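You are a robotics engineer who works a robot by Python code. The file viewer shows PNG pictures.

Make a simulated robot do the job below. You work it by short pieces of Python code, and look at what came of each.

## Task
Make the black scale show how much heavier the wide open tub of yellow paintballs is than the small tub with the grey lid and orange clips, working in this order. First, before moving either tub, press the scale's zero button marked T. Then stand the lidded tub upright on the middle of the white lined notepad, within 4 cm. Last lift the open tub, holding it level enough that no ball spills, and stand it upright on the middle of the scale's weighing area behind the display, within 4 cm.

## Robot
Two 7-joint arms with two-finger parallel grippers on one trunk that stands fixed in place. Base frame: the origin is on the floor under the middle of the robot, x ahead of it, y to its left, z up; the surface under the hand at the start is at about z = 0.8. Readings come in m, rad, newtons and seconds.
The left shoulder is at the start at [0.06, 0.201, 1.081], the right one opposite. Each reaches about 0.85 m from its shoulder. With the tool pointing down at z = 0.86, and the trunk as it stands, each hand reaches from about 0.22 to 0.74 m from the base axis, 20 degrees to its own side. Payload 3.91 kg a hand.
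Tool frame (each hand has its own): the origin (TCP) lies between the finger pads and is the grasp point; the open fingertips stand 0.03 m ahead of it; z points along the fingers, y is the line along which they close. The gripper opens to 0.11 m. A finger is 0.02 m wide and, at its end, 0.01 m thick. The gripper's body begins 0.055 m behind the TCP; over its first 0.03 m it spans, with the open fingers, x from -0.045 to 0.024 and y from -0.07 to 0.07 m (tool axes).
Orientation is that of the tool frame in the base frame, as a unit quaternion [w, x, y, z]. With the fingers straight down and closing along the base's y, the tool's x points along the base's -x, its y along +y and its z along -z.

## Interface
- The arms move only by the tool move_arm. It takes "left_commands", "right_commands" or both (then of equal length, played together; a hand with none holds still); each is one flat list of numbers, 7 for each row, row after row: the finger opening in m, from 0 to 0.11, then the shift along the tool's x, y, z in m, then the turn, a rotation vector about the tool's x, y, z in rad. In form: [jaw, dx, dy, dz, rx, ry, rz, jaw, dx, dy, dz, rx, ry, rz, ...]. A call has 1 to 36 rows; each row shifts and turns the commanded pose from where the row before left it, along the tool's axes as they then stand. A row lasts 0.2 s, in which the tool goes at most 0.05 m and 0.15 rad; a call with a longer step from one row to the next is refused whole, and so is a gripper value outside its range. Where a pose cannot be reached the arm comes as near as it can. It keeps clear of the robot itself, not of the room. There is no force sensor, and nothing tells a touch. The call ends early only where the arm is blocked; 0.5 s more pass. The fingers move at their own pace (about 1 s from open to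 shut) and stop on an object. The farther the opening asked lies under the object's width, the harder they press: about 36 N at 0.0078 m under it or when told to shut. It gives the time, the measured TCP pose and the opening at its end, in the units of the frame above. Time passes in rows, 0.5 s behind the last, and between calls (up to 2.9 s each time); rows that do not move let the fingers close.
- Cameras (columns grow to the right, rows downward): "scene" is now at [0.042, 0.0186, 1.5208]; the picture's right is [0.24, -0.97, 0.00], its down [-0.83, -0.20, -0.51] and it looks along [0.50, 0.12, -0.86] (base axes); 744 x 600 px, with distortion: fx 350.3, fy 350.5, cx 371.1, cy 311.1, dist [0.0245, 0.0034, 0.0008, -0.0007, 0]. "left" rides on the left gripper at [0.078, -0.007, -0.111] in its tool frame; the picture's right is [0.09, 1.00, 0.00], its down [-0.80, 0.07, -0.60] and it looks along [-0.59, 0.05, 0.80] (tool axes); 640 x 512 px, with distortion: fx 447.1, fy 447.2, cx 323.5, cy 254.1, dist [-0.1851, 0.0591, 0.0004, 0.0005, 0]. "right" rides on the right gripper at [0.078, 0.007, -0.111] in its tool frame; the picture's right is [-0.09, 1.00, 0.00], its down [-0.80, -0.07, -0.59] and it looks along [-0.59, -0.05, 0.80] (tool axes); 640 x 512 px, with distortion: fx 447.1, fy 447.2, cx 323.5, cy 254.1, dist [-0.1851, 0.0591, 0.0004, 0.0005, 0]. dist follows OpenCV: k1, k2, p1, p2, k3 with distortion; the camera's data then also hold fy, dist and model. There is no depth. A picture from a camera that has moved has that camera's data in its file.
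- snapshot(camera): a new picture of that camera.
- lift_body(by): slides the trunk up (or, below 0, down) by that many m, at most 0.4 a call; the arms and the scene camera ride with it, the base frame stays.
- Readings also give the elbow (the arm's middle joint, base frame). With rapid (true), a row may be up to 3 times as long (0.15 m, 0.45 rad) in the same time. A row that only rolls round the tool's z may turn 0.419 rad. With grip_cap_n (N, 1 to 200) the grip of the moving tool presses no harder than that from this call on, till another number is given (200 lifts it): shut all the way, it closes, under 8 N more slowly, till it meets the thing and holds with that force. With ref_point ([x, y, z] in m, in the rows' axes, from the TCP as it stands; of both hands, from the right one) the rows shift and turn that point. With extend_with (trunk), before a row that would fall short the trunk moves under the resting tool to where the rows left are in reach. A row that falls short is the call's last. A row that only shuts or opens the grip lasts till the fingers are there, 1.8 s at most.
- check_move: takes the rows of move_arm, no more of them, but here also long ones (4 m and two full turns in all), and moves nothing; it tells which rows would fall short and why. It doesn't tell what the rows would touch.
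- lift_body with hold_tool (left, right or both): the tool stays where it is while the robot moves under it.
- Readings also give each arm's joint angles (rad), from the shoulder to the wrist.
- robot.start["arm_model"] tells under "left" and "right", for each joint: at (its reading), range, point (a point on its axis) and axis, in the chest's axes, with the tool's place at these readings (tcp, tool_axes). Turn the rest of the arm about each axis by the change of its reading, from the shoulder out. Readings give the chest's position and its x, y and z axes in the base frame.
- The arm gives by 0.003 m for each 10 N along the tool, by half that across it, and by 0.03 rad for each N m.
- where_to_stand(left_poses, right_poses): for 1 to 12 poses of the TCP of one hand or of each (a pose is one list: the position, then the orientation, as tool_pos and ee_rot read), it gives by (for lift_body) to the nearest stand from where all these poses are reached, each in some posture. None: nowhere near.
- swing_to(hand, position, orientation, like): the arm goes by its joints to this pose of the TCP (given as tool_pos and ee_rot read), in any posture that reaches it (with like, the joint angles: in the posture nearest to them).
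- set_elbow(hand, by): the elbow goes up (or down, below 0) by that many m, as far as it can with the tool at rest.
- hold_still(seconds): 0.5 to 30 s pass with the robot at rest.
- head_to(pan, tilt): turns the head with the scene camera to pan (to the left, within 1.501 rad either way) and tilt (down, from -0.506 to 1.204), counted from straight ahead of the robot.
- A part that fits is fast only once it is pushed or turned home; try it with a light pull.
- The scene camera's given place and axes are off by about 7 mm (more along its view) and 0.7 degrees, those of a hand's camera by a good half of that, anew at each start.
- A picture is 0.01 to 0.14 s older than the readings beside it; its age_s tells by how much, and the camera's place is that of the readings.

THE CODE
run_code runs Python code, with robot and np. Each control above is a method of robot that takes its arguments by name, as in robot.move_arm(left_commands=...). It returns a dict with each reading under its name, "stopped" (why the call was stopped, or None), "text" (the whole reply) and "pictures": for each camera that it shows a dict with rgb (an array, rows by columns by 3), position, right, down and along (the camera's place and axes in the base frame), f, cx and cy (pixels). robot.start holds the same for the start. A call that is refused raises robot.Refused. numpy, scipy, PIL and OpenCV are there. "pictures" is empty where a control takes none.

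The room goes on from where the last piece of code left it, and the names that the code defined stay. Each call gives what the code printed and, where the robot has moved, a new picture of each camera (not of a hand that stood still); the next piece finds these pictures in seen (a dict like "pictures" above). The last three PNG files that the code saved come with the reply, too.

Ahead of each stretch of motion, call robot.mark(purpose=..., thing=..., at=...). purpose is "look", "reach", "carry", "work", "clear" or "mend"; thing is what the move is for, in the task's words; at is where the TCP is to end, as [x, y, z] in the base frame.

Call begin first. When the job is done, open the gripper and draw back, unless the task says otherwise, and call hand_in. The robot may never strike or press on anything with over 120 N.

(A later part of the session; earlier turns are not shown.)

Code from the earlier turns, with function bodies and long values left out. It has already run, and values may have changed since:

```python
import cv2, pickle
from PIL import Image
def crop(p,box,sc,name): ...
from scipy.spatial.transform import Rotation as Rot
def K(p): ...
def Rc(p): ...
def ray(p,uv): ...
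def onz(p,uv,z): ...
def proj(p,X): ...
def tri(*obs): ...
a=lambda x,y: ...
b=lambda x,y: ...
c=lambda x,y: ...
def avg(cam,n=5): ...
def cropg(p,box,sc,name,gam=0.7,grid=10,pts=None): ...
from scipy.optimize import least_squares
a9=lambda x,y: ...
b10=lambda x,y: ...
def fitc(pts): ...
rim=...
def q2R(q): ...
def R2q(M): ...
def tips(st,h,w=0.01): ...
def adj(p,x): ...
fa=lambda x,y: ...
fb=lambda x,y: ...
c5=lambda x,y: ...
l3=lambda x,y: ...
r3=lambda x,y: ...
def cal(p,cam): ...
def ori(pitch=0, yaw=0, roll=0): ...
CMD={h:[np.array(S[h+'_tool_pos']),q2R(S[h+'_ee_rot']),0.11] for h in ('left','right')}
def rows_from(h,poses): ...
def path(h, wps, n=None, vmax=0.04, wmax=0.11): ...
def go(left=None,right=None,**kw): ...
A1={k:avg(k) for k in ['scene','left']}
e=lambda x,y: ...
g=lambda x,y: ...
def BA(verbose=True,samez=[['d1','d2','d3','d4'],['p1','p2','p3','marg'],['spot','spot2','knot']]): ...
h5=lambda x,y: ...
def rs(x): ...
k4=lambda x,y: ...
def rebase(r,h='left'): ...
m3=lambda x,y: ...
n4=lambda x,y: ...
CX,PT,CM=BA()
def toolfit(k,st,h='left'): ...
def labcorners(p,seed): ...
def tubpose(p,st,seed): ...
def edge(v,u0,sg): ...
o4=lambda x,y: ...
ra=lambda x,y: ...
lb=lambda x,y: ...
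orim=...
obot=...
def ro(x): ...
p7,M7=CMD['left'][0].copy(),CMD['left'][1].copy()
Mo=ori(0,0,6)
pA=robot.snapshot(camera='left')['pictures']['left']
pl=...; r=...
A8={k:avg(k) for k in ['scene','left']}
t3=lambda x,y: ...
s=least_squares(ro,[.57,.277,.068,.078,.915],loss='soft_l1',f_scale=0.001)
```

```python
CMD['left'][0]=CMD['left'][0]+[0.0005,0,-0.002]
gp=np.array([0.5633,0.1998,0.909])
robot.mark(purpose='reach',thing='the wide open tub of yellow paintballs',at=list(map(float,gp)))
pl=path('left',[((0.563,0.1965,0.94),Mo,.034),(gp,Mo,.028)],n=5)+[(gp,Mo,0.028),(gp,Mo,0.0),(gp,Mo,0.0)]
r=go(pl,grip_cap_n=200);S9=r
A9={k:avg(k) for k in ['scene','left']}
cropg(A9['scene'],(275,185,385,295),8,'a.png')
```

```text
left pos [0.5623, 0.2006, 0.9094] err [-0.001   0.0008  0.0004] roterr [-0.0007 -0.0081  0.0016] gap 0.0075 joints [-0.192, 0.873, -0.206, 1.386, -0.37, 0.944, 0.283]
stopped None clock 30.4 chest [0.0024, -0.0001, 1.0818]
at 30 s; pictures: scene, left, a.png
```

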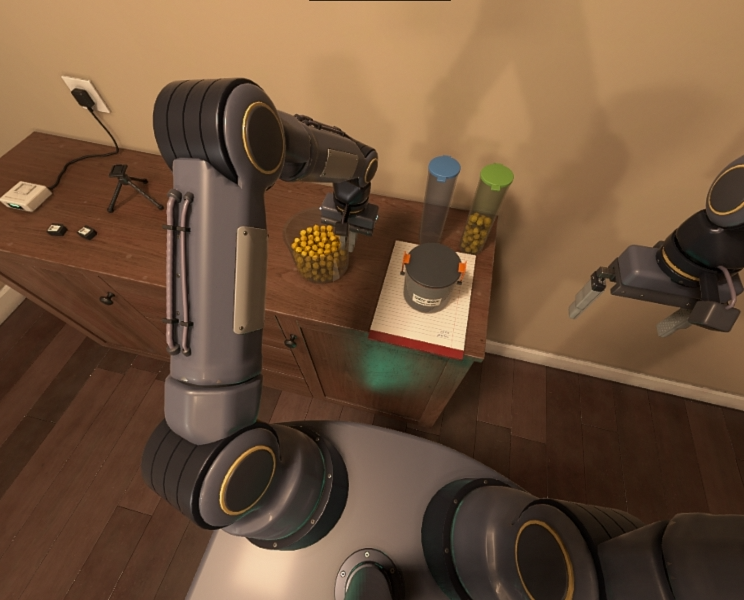

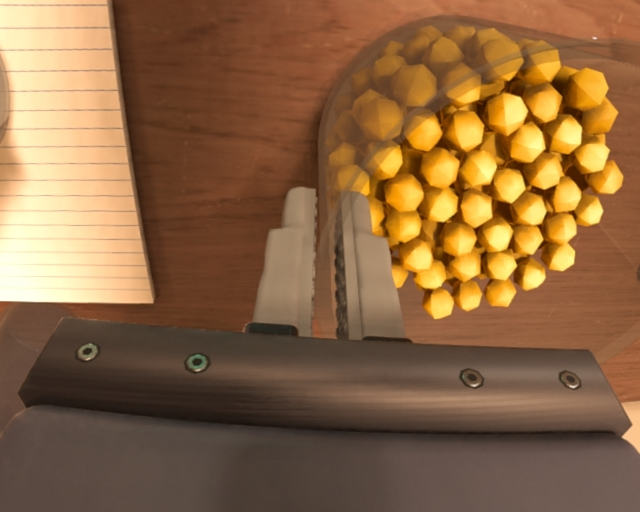

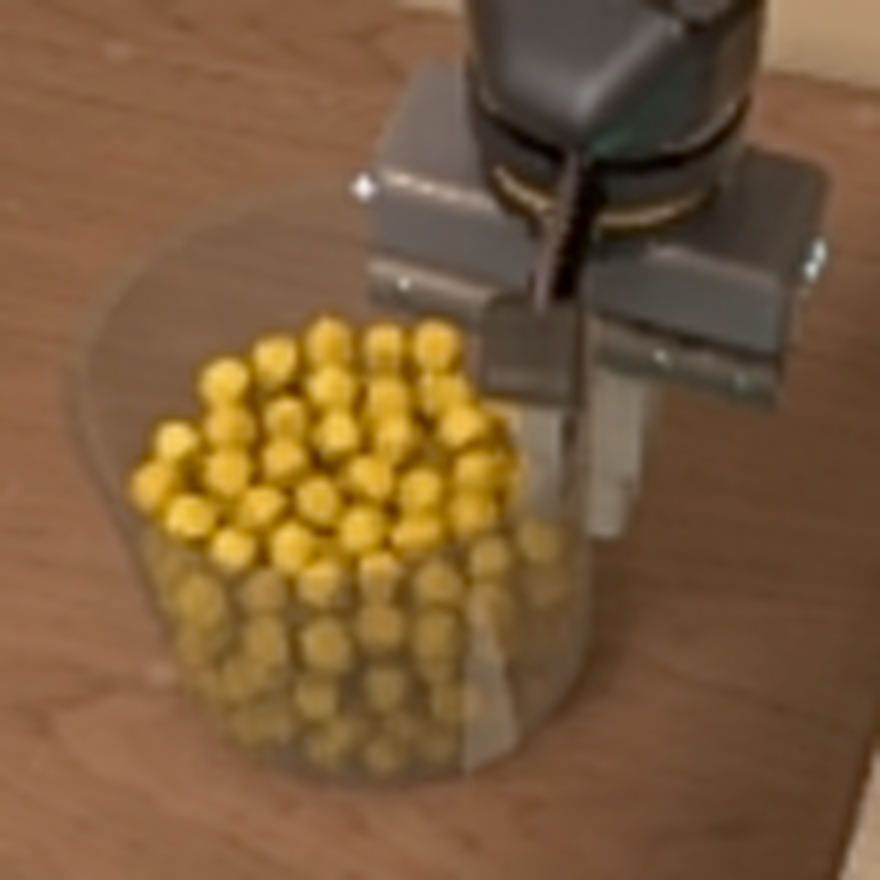

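```python
robot.mark(purpose='carry',thing='the wide open tub of yellow paintballs',at=list(map(float,gp+[0,0,0.052])))
pl=[(gp+np.array([0,0,dz]),Mo,0.0) for dz in (0.003,0.010,0.021,0.034,0.046,0.052)]
r=go(pl);S10=r
A10={k:avg(k) for k in ['scene','left']}
def tubovl(p,c_,Rm=np.eye(3)):
    T_=np.linspace(0,6.283,48)
    return [((0,255,0),proj(p,np.array([[0.066*np.cos(t),0.066*np.sin(t),0] for t in T_])@Rm.T+c_)),((0,255,255),proj(p,np.array([[0.0776*np.cos(t),0.0776*np.sin(t),0.1184] for t in T_])@Rm.T+c_))]
cropg(A10['scene'],(265,170,385,290),8,'a.png',pts=tubovl(cal(A10['scene'],'scene'),np.array([0.5633,0.2738,0.8005+0.052])))
Image.fromarray(np.hstack([A9['left']['rgb'][:340,280:],A10['left']['rgb'][:340,280:]])).resize((1440,680)).save('b.png')
```

```text
left pos [0.5615, 0.1991, 0.9619] err [-0.0018 -0.0007  0.0009] roterr [-0.0087 -0.0021  0.0019] gap 0.0074 joints [-0.216, 0.789, -0.195, 1.353, -0.353, 1.07, 0.258]
stopped None clock 32.2 chest [0.0024, 0.0002, 1.0811]
at 32 s; pictures: scene, left, a.png, b.png
```

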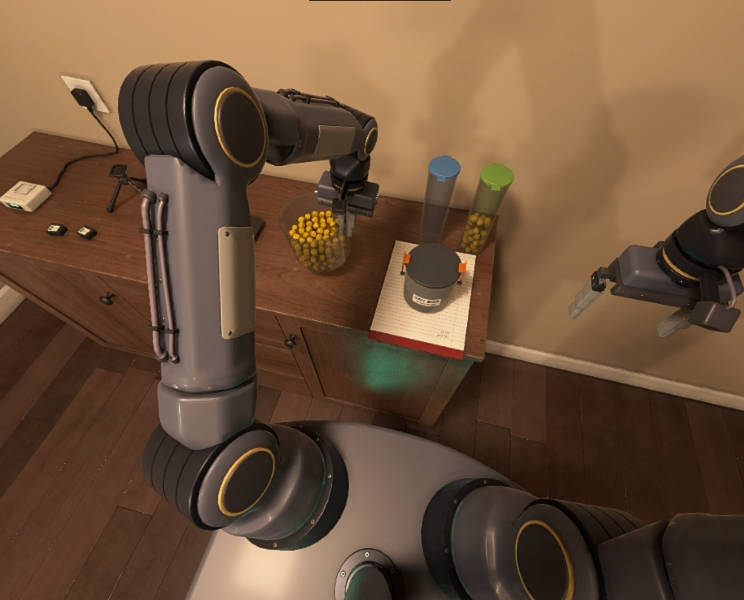

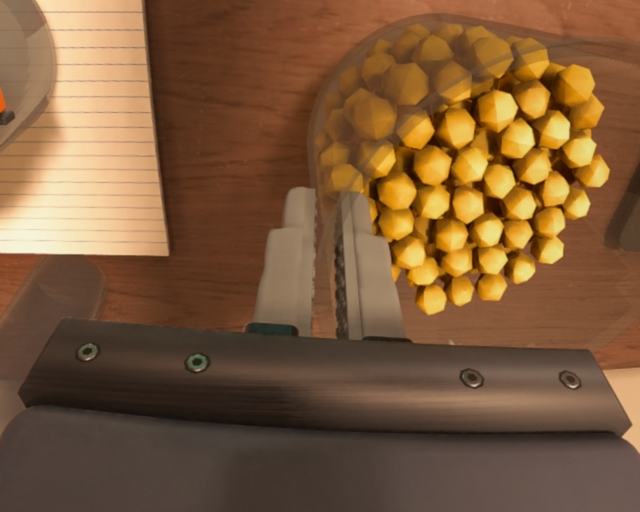

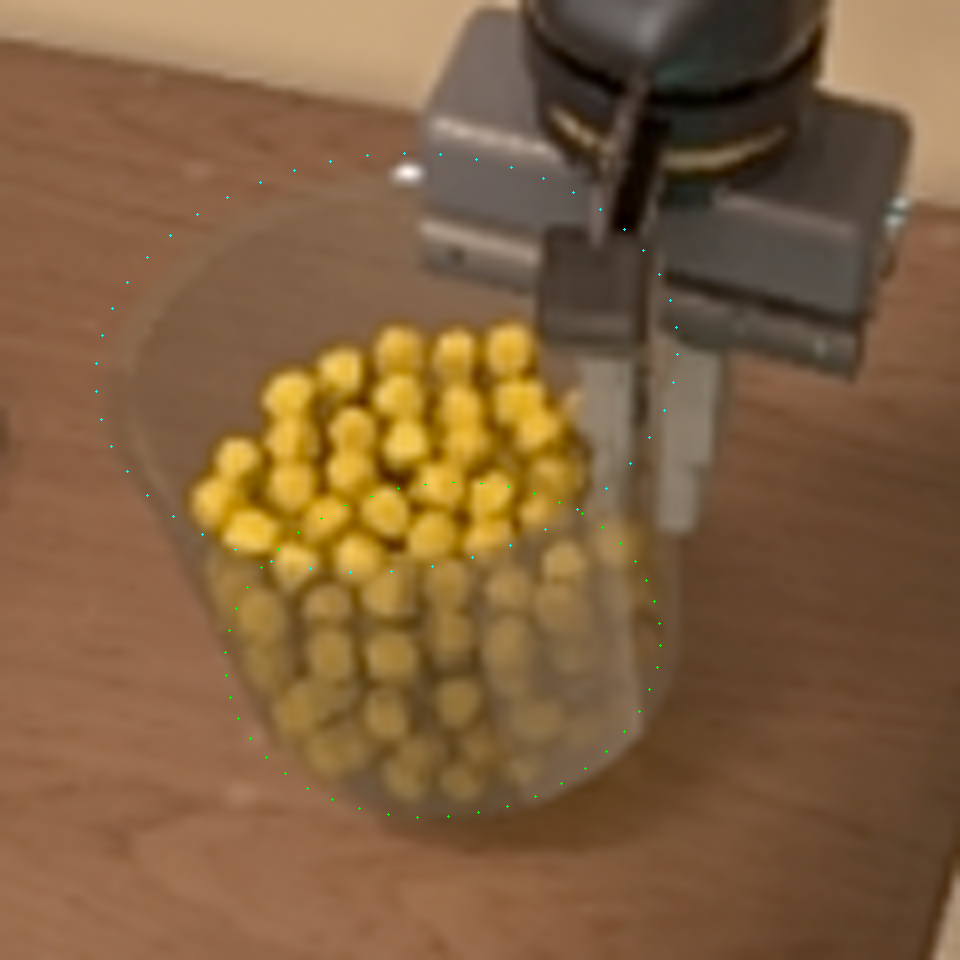

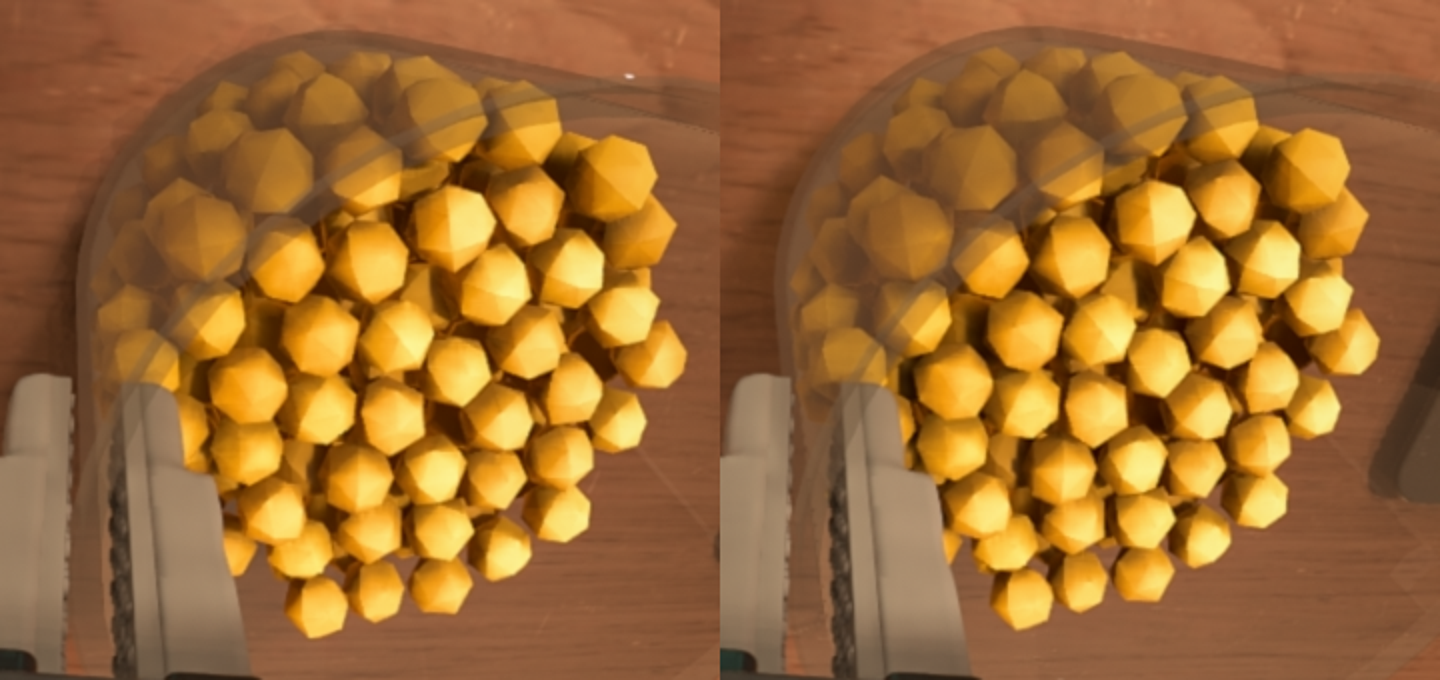

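```python
u9=[(453,222),(523,202),(610,175),(494,285),(570,264),(622,312),(652,354),(320,334),(397,334),(458,368),(527,341),(248,383),(320,408),(393,412),(497,415),(571,386),(615,420),(360,478),(432,467),(560,455),(558,511),(500,548),(441,585),(376,589),(317,606),(273,510),(145,360),(208,317),(285,258),(368,260)]
u9=np.array([(280+x/2-.5,y/2-.5) for x,y in u9],np.float32)
def gray(p): 
    g_=p['rgb'][...,0].astype(np.float32);g_=g_/(cv2.GaussianBlur(g_,(0,0),15)+5);return np.clip(g_*128,0,255).astype(np.uint8)
B9=np.array([onz(cal(A9['left'],'left'),q,0.864) for q in u9]);C9=np.array([0.5633,0.2738,0.8005])
def opose(p,st):
    u,ok,er=cv2.calcOpticalFlowPyrLK(gray(A9['left']),gray(p),u9,None,winSize=(31,31),maxLevel=2)
    cm=cal(p,'left')
    f=lambda x:(proj(cm,(B9-C9)@Rot.from_rotvec(x[3:]).as_matrix().T+x[:3])-u).ravel()
    s=least_squares(f,np.r_[C9+np.array(st['left_tool_pos'])-S9['left_tool_pos'],0,0,0],loss='soft_l1',f_scale=.5)
    print('base',s.x[:3],'rot deg',np.degrees(s.x[3:]),'res',np.median(np.abs(s.fun)).round(2));return s.x
x10=opose(A10['left'],S10)
piv=gp+[0,0,0.052]
Ml=Rot.from_rotvec([-x10[3],0,0]).as_matrix()
off=Ml@(x10[:3]-np.array(S10['left_tool_pos']));print(off)
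```

```text
base [0.5609 0.2669 0.8475] rot deg [-3.3327  0.5869 -0.0887] res 0.12
[-0.0006  0.0743 -0.1103]
at 32 s; pictures: none, as the robot has not moved
```

```python
Mo2=ori(0.4,0,9.3)
robot.mark(purpose='carry',thing='the wide open tub of yellow paintballs',at=[0.572,0.481,0.941])
pl=path('left',[((0.566,0.29,0.968),ori(0.4,0,8.5),0),((0.570,0.41,0.964),Mo2,0),((0.572,0.47,0.953),Mo2,0),((0.572,0.481,0.941),Mo2,0)],vmax=0.028)
print(len(pl));ck=robot.check_move(left_commands=rows_from('left',pl))['text'];print(ck)
if 'every row' in ck:
    r=go(pl);S11=r
    A11={k:avg(k) for k in ['scene','left']}
    x11=opose(A11['left'],S11)
    cropg(A11['scene'],(150,160,290,295),7,'a.png')
```

```text
14
every row is in reach
left pos [0.5706, 0.4807, 0.9405] err [-0.0014 -0.0003 -0.0005] roterr [-0.0082 -0.0036  0.0063] gap 0.0075 joints [0.286, 0.833, -0.22, 1.023, -0.332, 1.096, -0.291]
stopped None clock 36.0 chest [0.0029, -0.0005, 1.0808]
base [0.5716 0.5558 0.8296] rot deg [0.1407 0.0086 0.1372] res 0.2
at 36 s; pictures: scene, left, a.png
```

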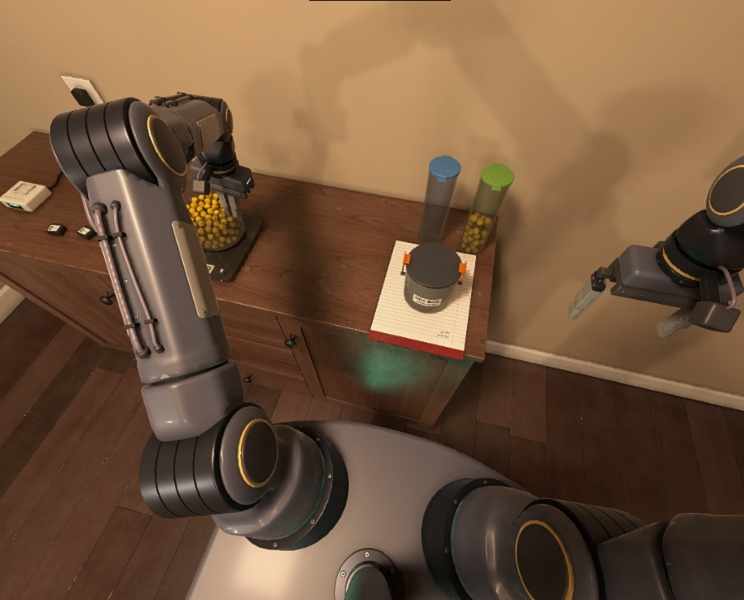

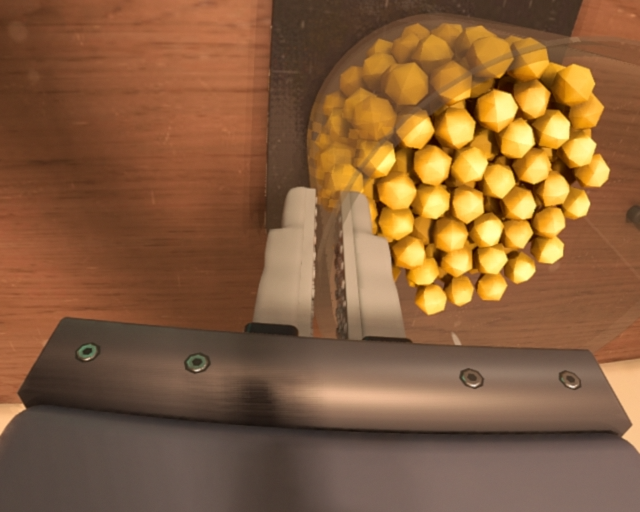

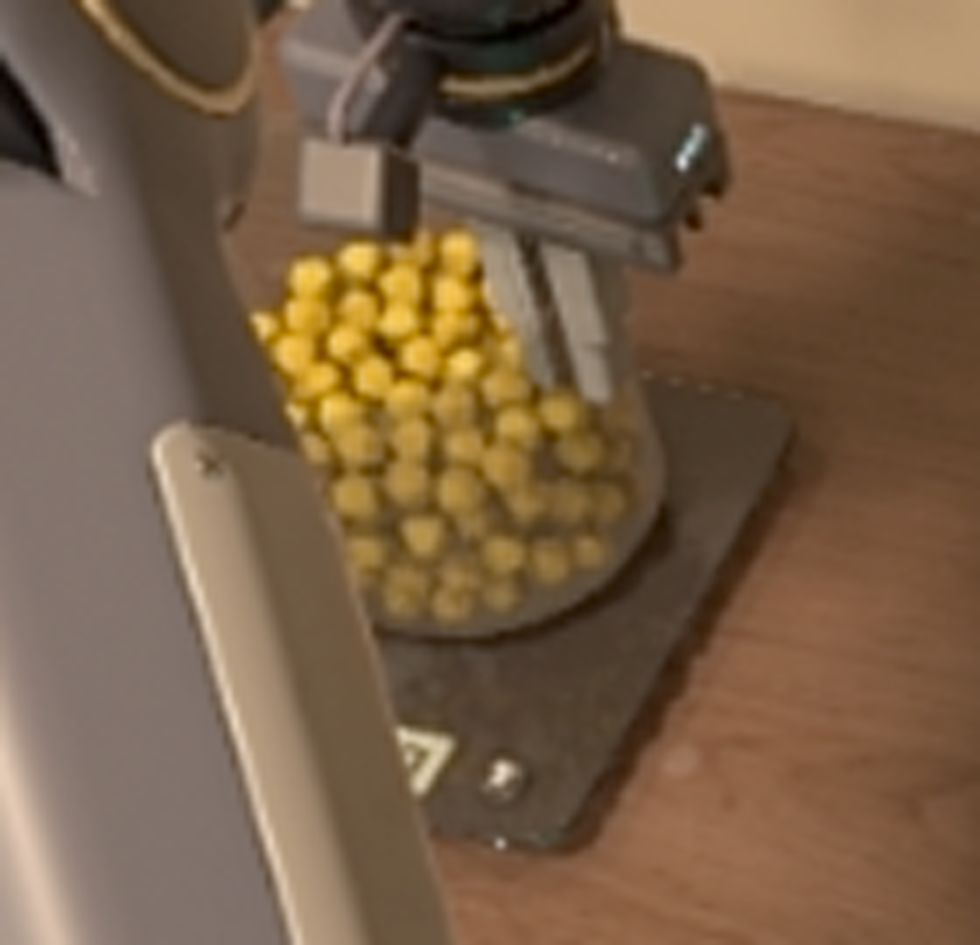

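```python
p11=CMD['left'][0].copy()
robot.mark(purpose='carry',thing='the wide open tub of yellow paintballs',at=list(map(float,p11+[0,0,-0.0128])))
pl=[(p11+np.array([0,0,-dz]),Mo2,0.0) for dz in (0.004,0.008,0.011,0.0128)]
r=go(pl);S12=r
A12={k:avg(k) for k in ['scene','left']}
x12=opose(A12['left'],S12)
cropg(A12['scene'],(150,160,290,295),7,'a.png')
```

```text
left pos [0.5706, 0.4808, 0.9269] err [-0.0014 -0.0002 -0.0013] roterr [-0.0062 -0.0036  0.0063] gap 0.0074 joints [0.293, 0.852, -0.22, 1.028, -0.332, 1.07, -0.286]
stopped None clock 37.1 chest [0.0029, -0.0005, 1.0808]
base [0.5716 0.5545 0.8174] rot deg [ 0.2337 -0.0121  0.1999] res 0.21
at 37 s; pictures: scene, left, a.png
```

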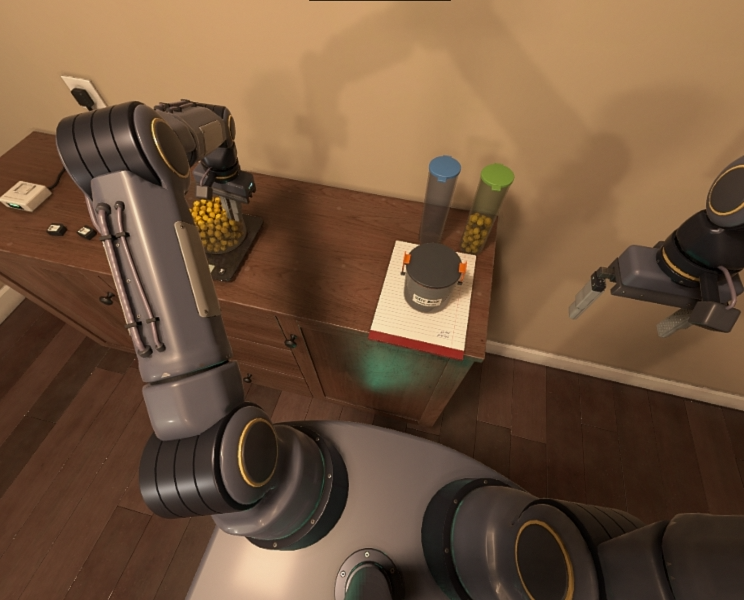

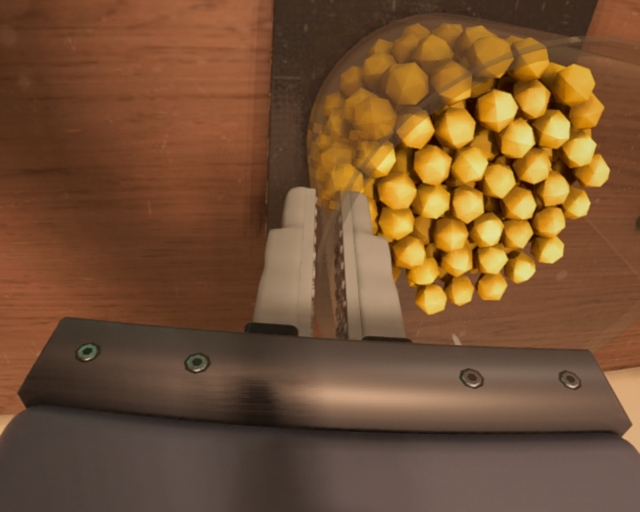

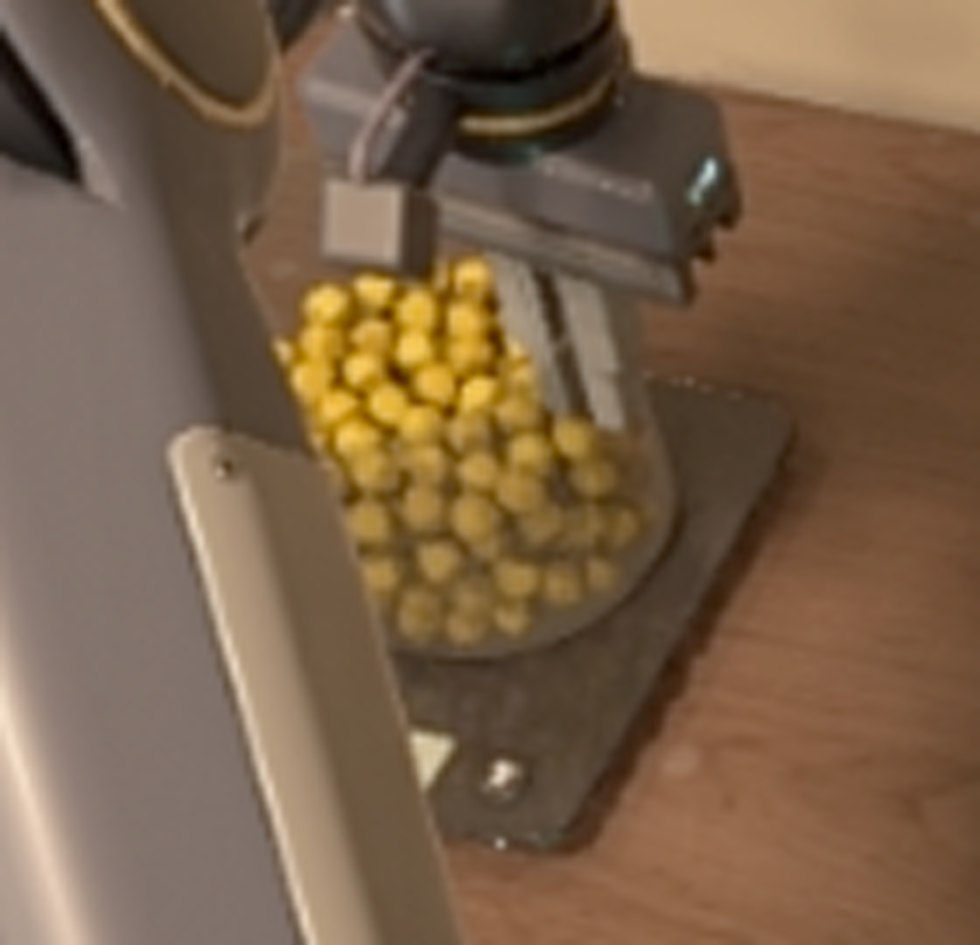

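```python
p12=CMD['left'][0].copy()+[0,0,-0.0015]
robot.mark(purpose='clear',thing='the wide open tub of yellow paintballs',at=[0.42,0.47,1.07])
pre=[(p12,Mo2,0.0),(p12,Mo2,0.03),(p12,Mo2,0.03)]
save=list(CMD['left']);CMD['left']=[p12,Mo2,0.03]
pl=path('left',[(p12+[0,-0.006,0.05],Mo2,0.034),((0.555,0.469,1.02),ori(0,0,7),0.07),((0.49,0.468,1.058),ori(0,0,3),0.11),((0.42,0.47,1.07),ori(),0.11)],vmax=0.035)
CMD['left']=save
r=go(pre+pl);S13=r
r=robot.hold_still(seconds=1.5)
A13={k:avg(k) for k in ['scene','left']}
cropg(A13['scene'],(150,160,290,295),7,'a.png')
Image.fromarray(A13['left']['rgb'][::-1,::-1]).resize((1120,896)).save('b.png')
```

```text
left pos [0.4191, 0.4688, 1.0687] err [-0.0009 -0.0012 -0.0013] roterr [ 0.002 -0.    -0.002] gap 0.1093 joints [0.318, 0.288, -0.209, 1.454, -0.258, 1.239, -0.45]
stopped None clock 40.7 chest [0.0017, -0.0006, 1.0805]
at 42 s; pictures: scene, left, a.png, b.png
```

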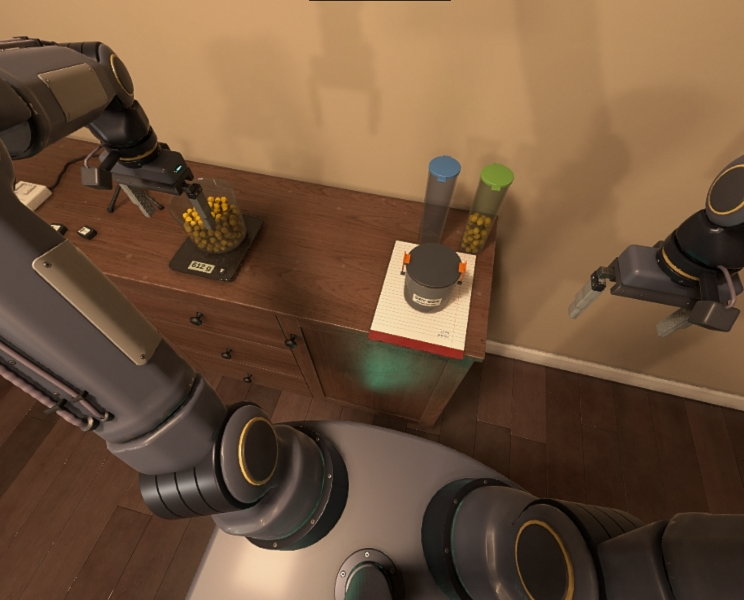

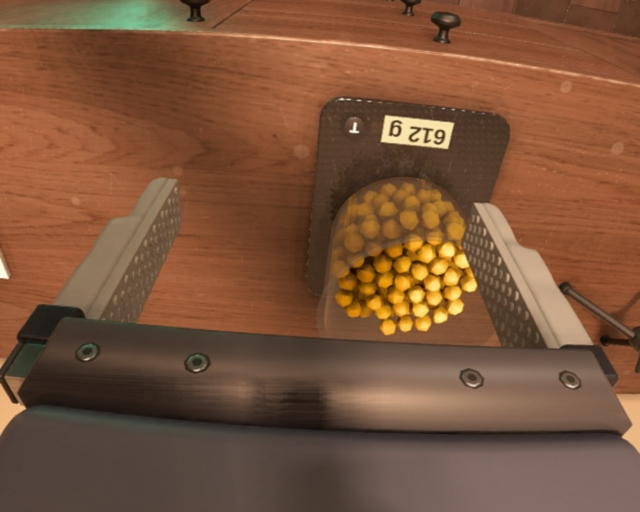

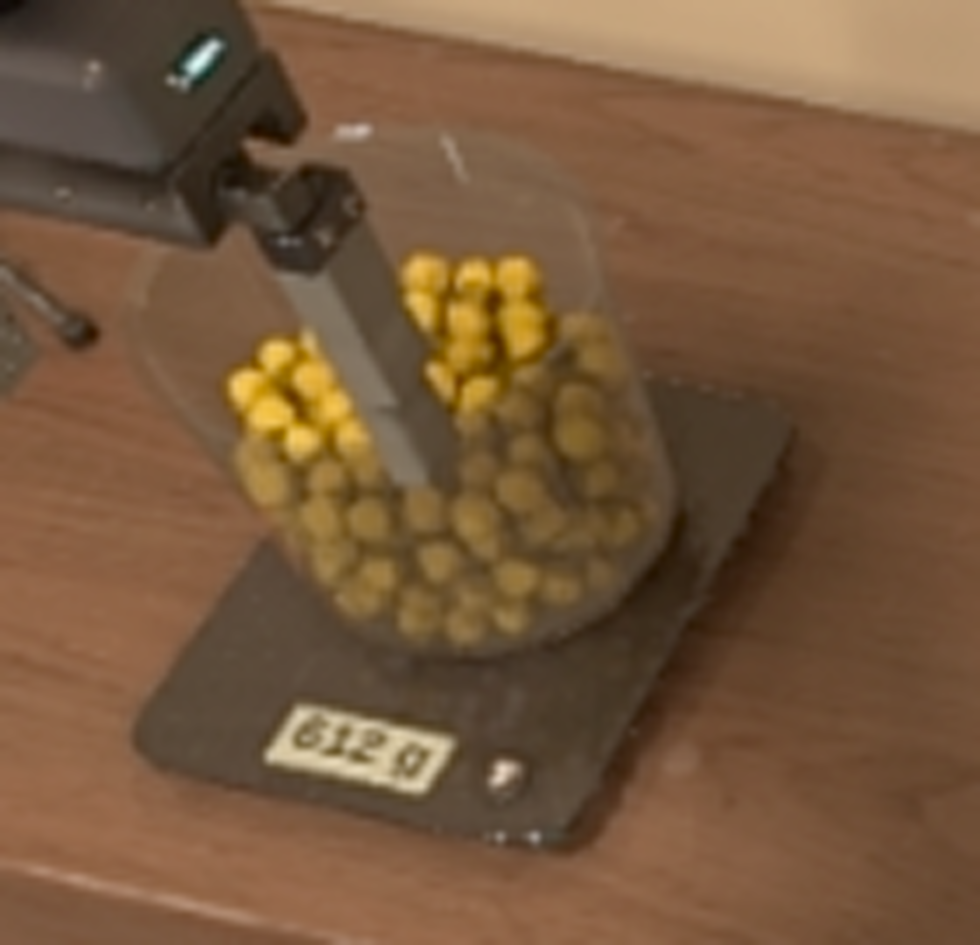

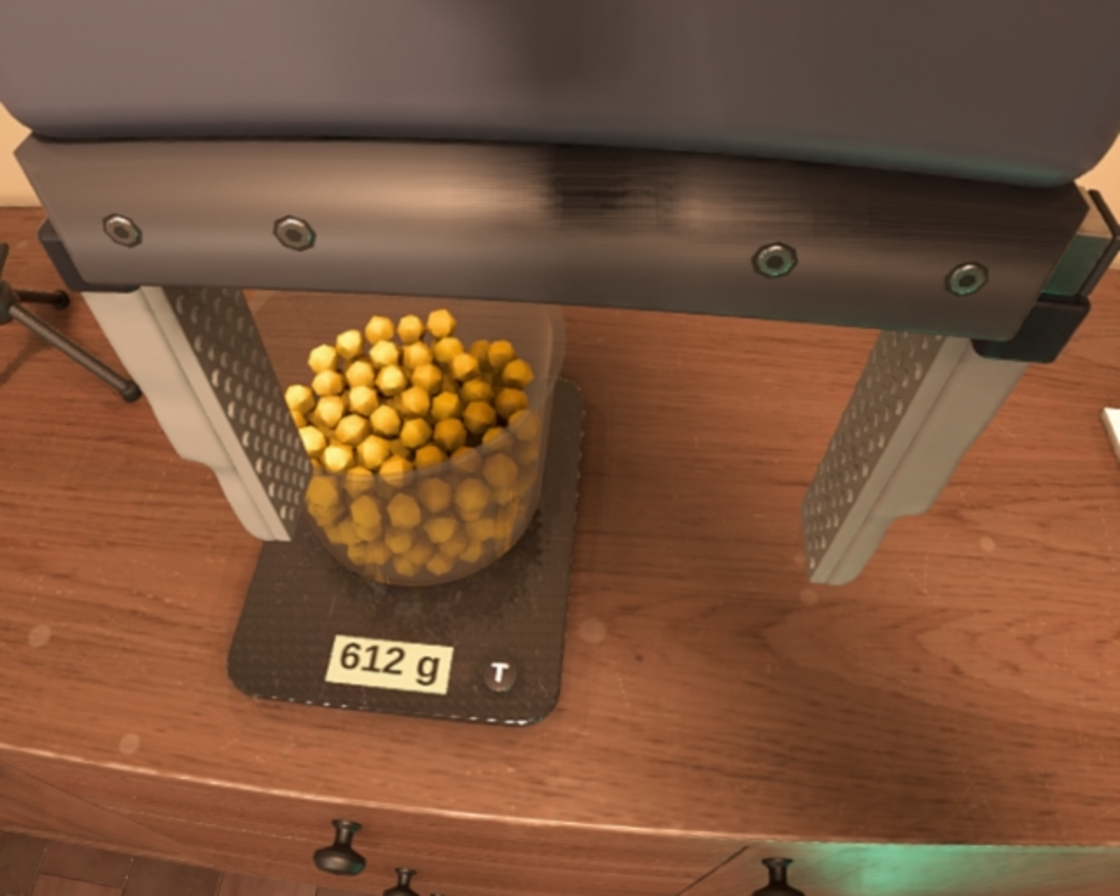

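```python
cm=cal(A13['left'],'left');f1=lambda x,y:(639-(x/1.75-.5),511-(y/1.75-.5))
print('open tub base',fitc([onz(cm,f1(*q),0.8187) for q in [(312,525),(335,558),(375,580),(420,587),(470,575),(510,545),(535,505)]])[:2])
print('scale corners',[onz(cm,f1(*q),0.8187)[:2] for q in [(222,695),(553,722),(587,382)]],'display far edge',onz(cm,f1(392,641),0.8187)[:2])
cs=cal(A13['scene'],'scene')
cropg(A13['scene'],(150,140,530,380),3,'a.png',pts=tubovl(cs,np.array([0.5716,0.555,0.8187]))+[((255,0,0),proj(cs,[[0.533+0.059*np.cos(t),0.001+0.059*np.sin(t),0.921] for t in np.linspace(0,6.28,30)]))])
Image.fromarray(np.vstack([A1['scene']['rgb'][120:380,0:540],A13['scene']['rgb'][120:380,0:540]])).resize((1080,1040)).save('b.png')
```

```text
open tub base (array([0.577 , 0.5574]), np.float64(0.0658))
scale corners [array([0.4416, 0.6346]), array([0.4473, 0.4712]), array([0.6613, 0.4692])] display far edge [0.4803 0.5553]
at 42 s; pictures: a.png, b.png
```

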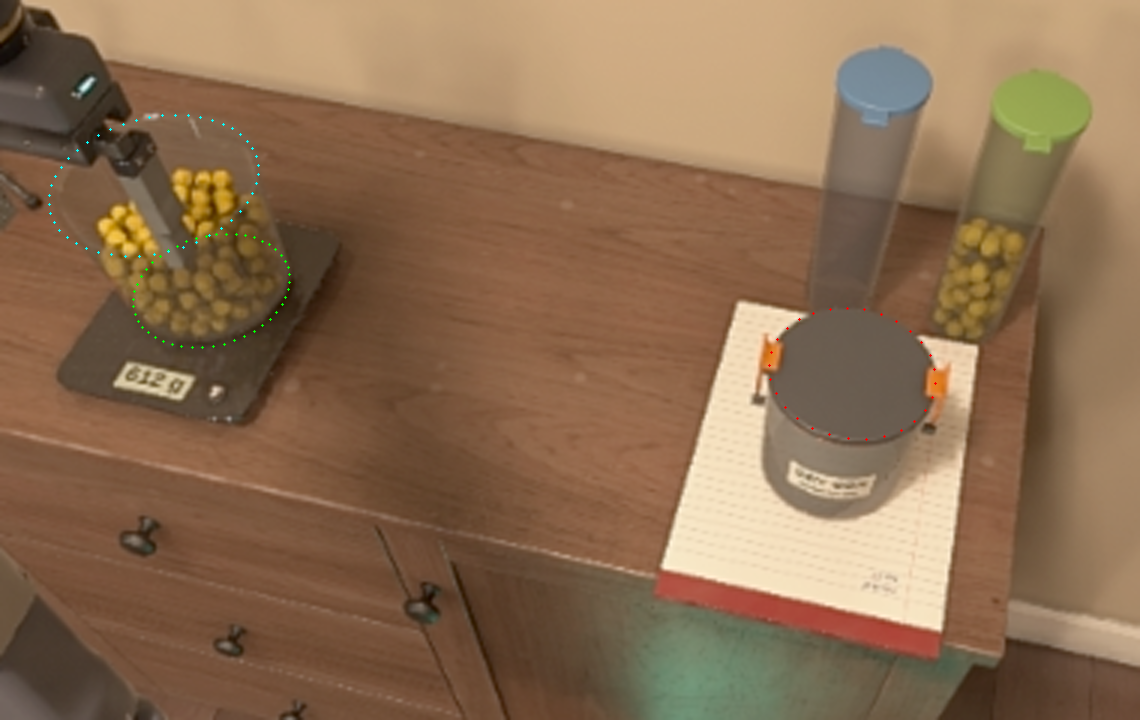

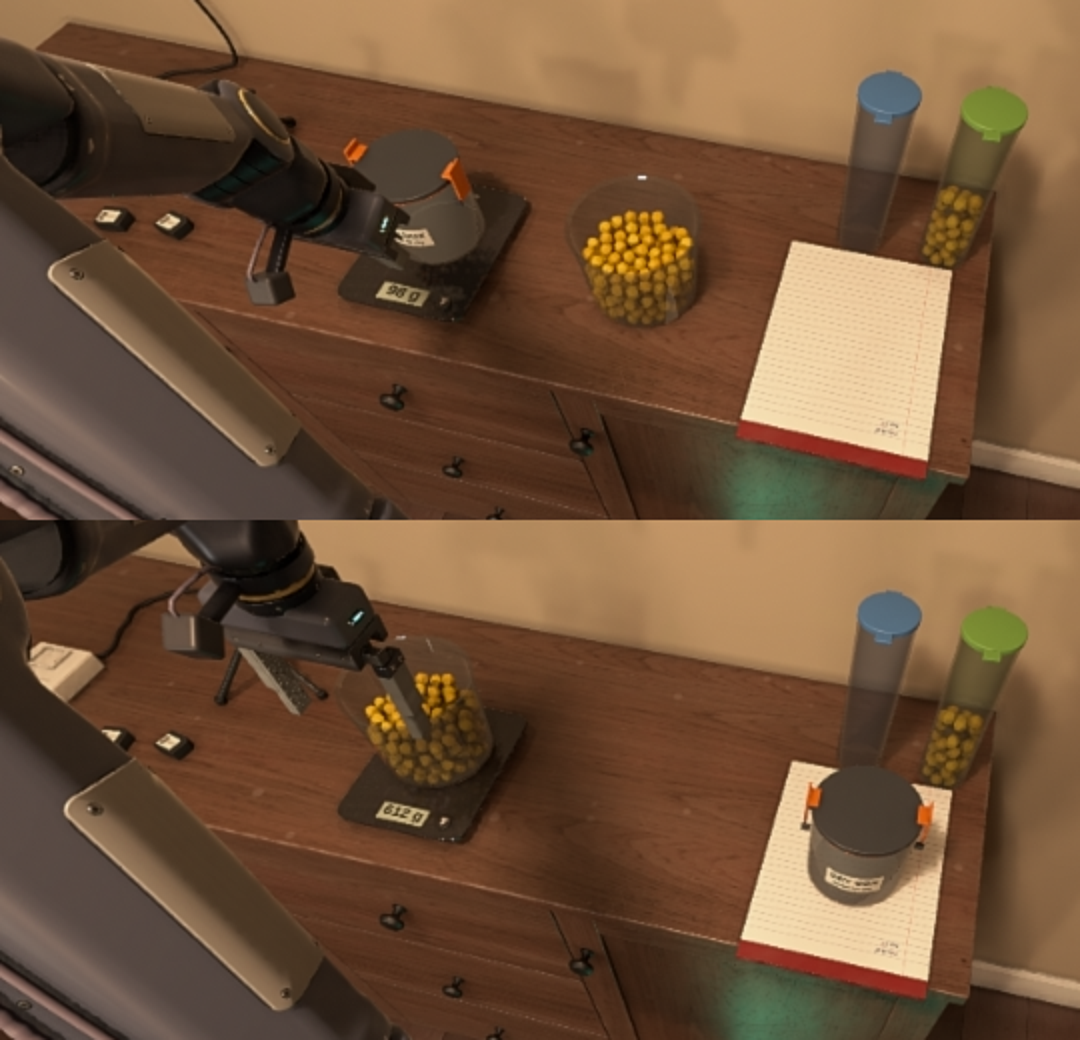

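Request:
hand_in()

```text
Handed in.
```

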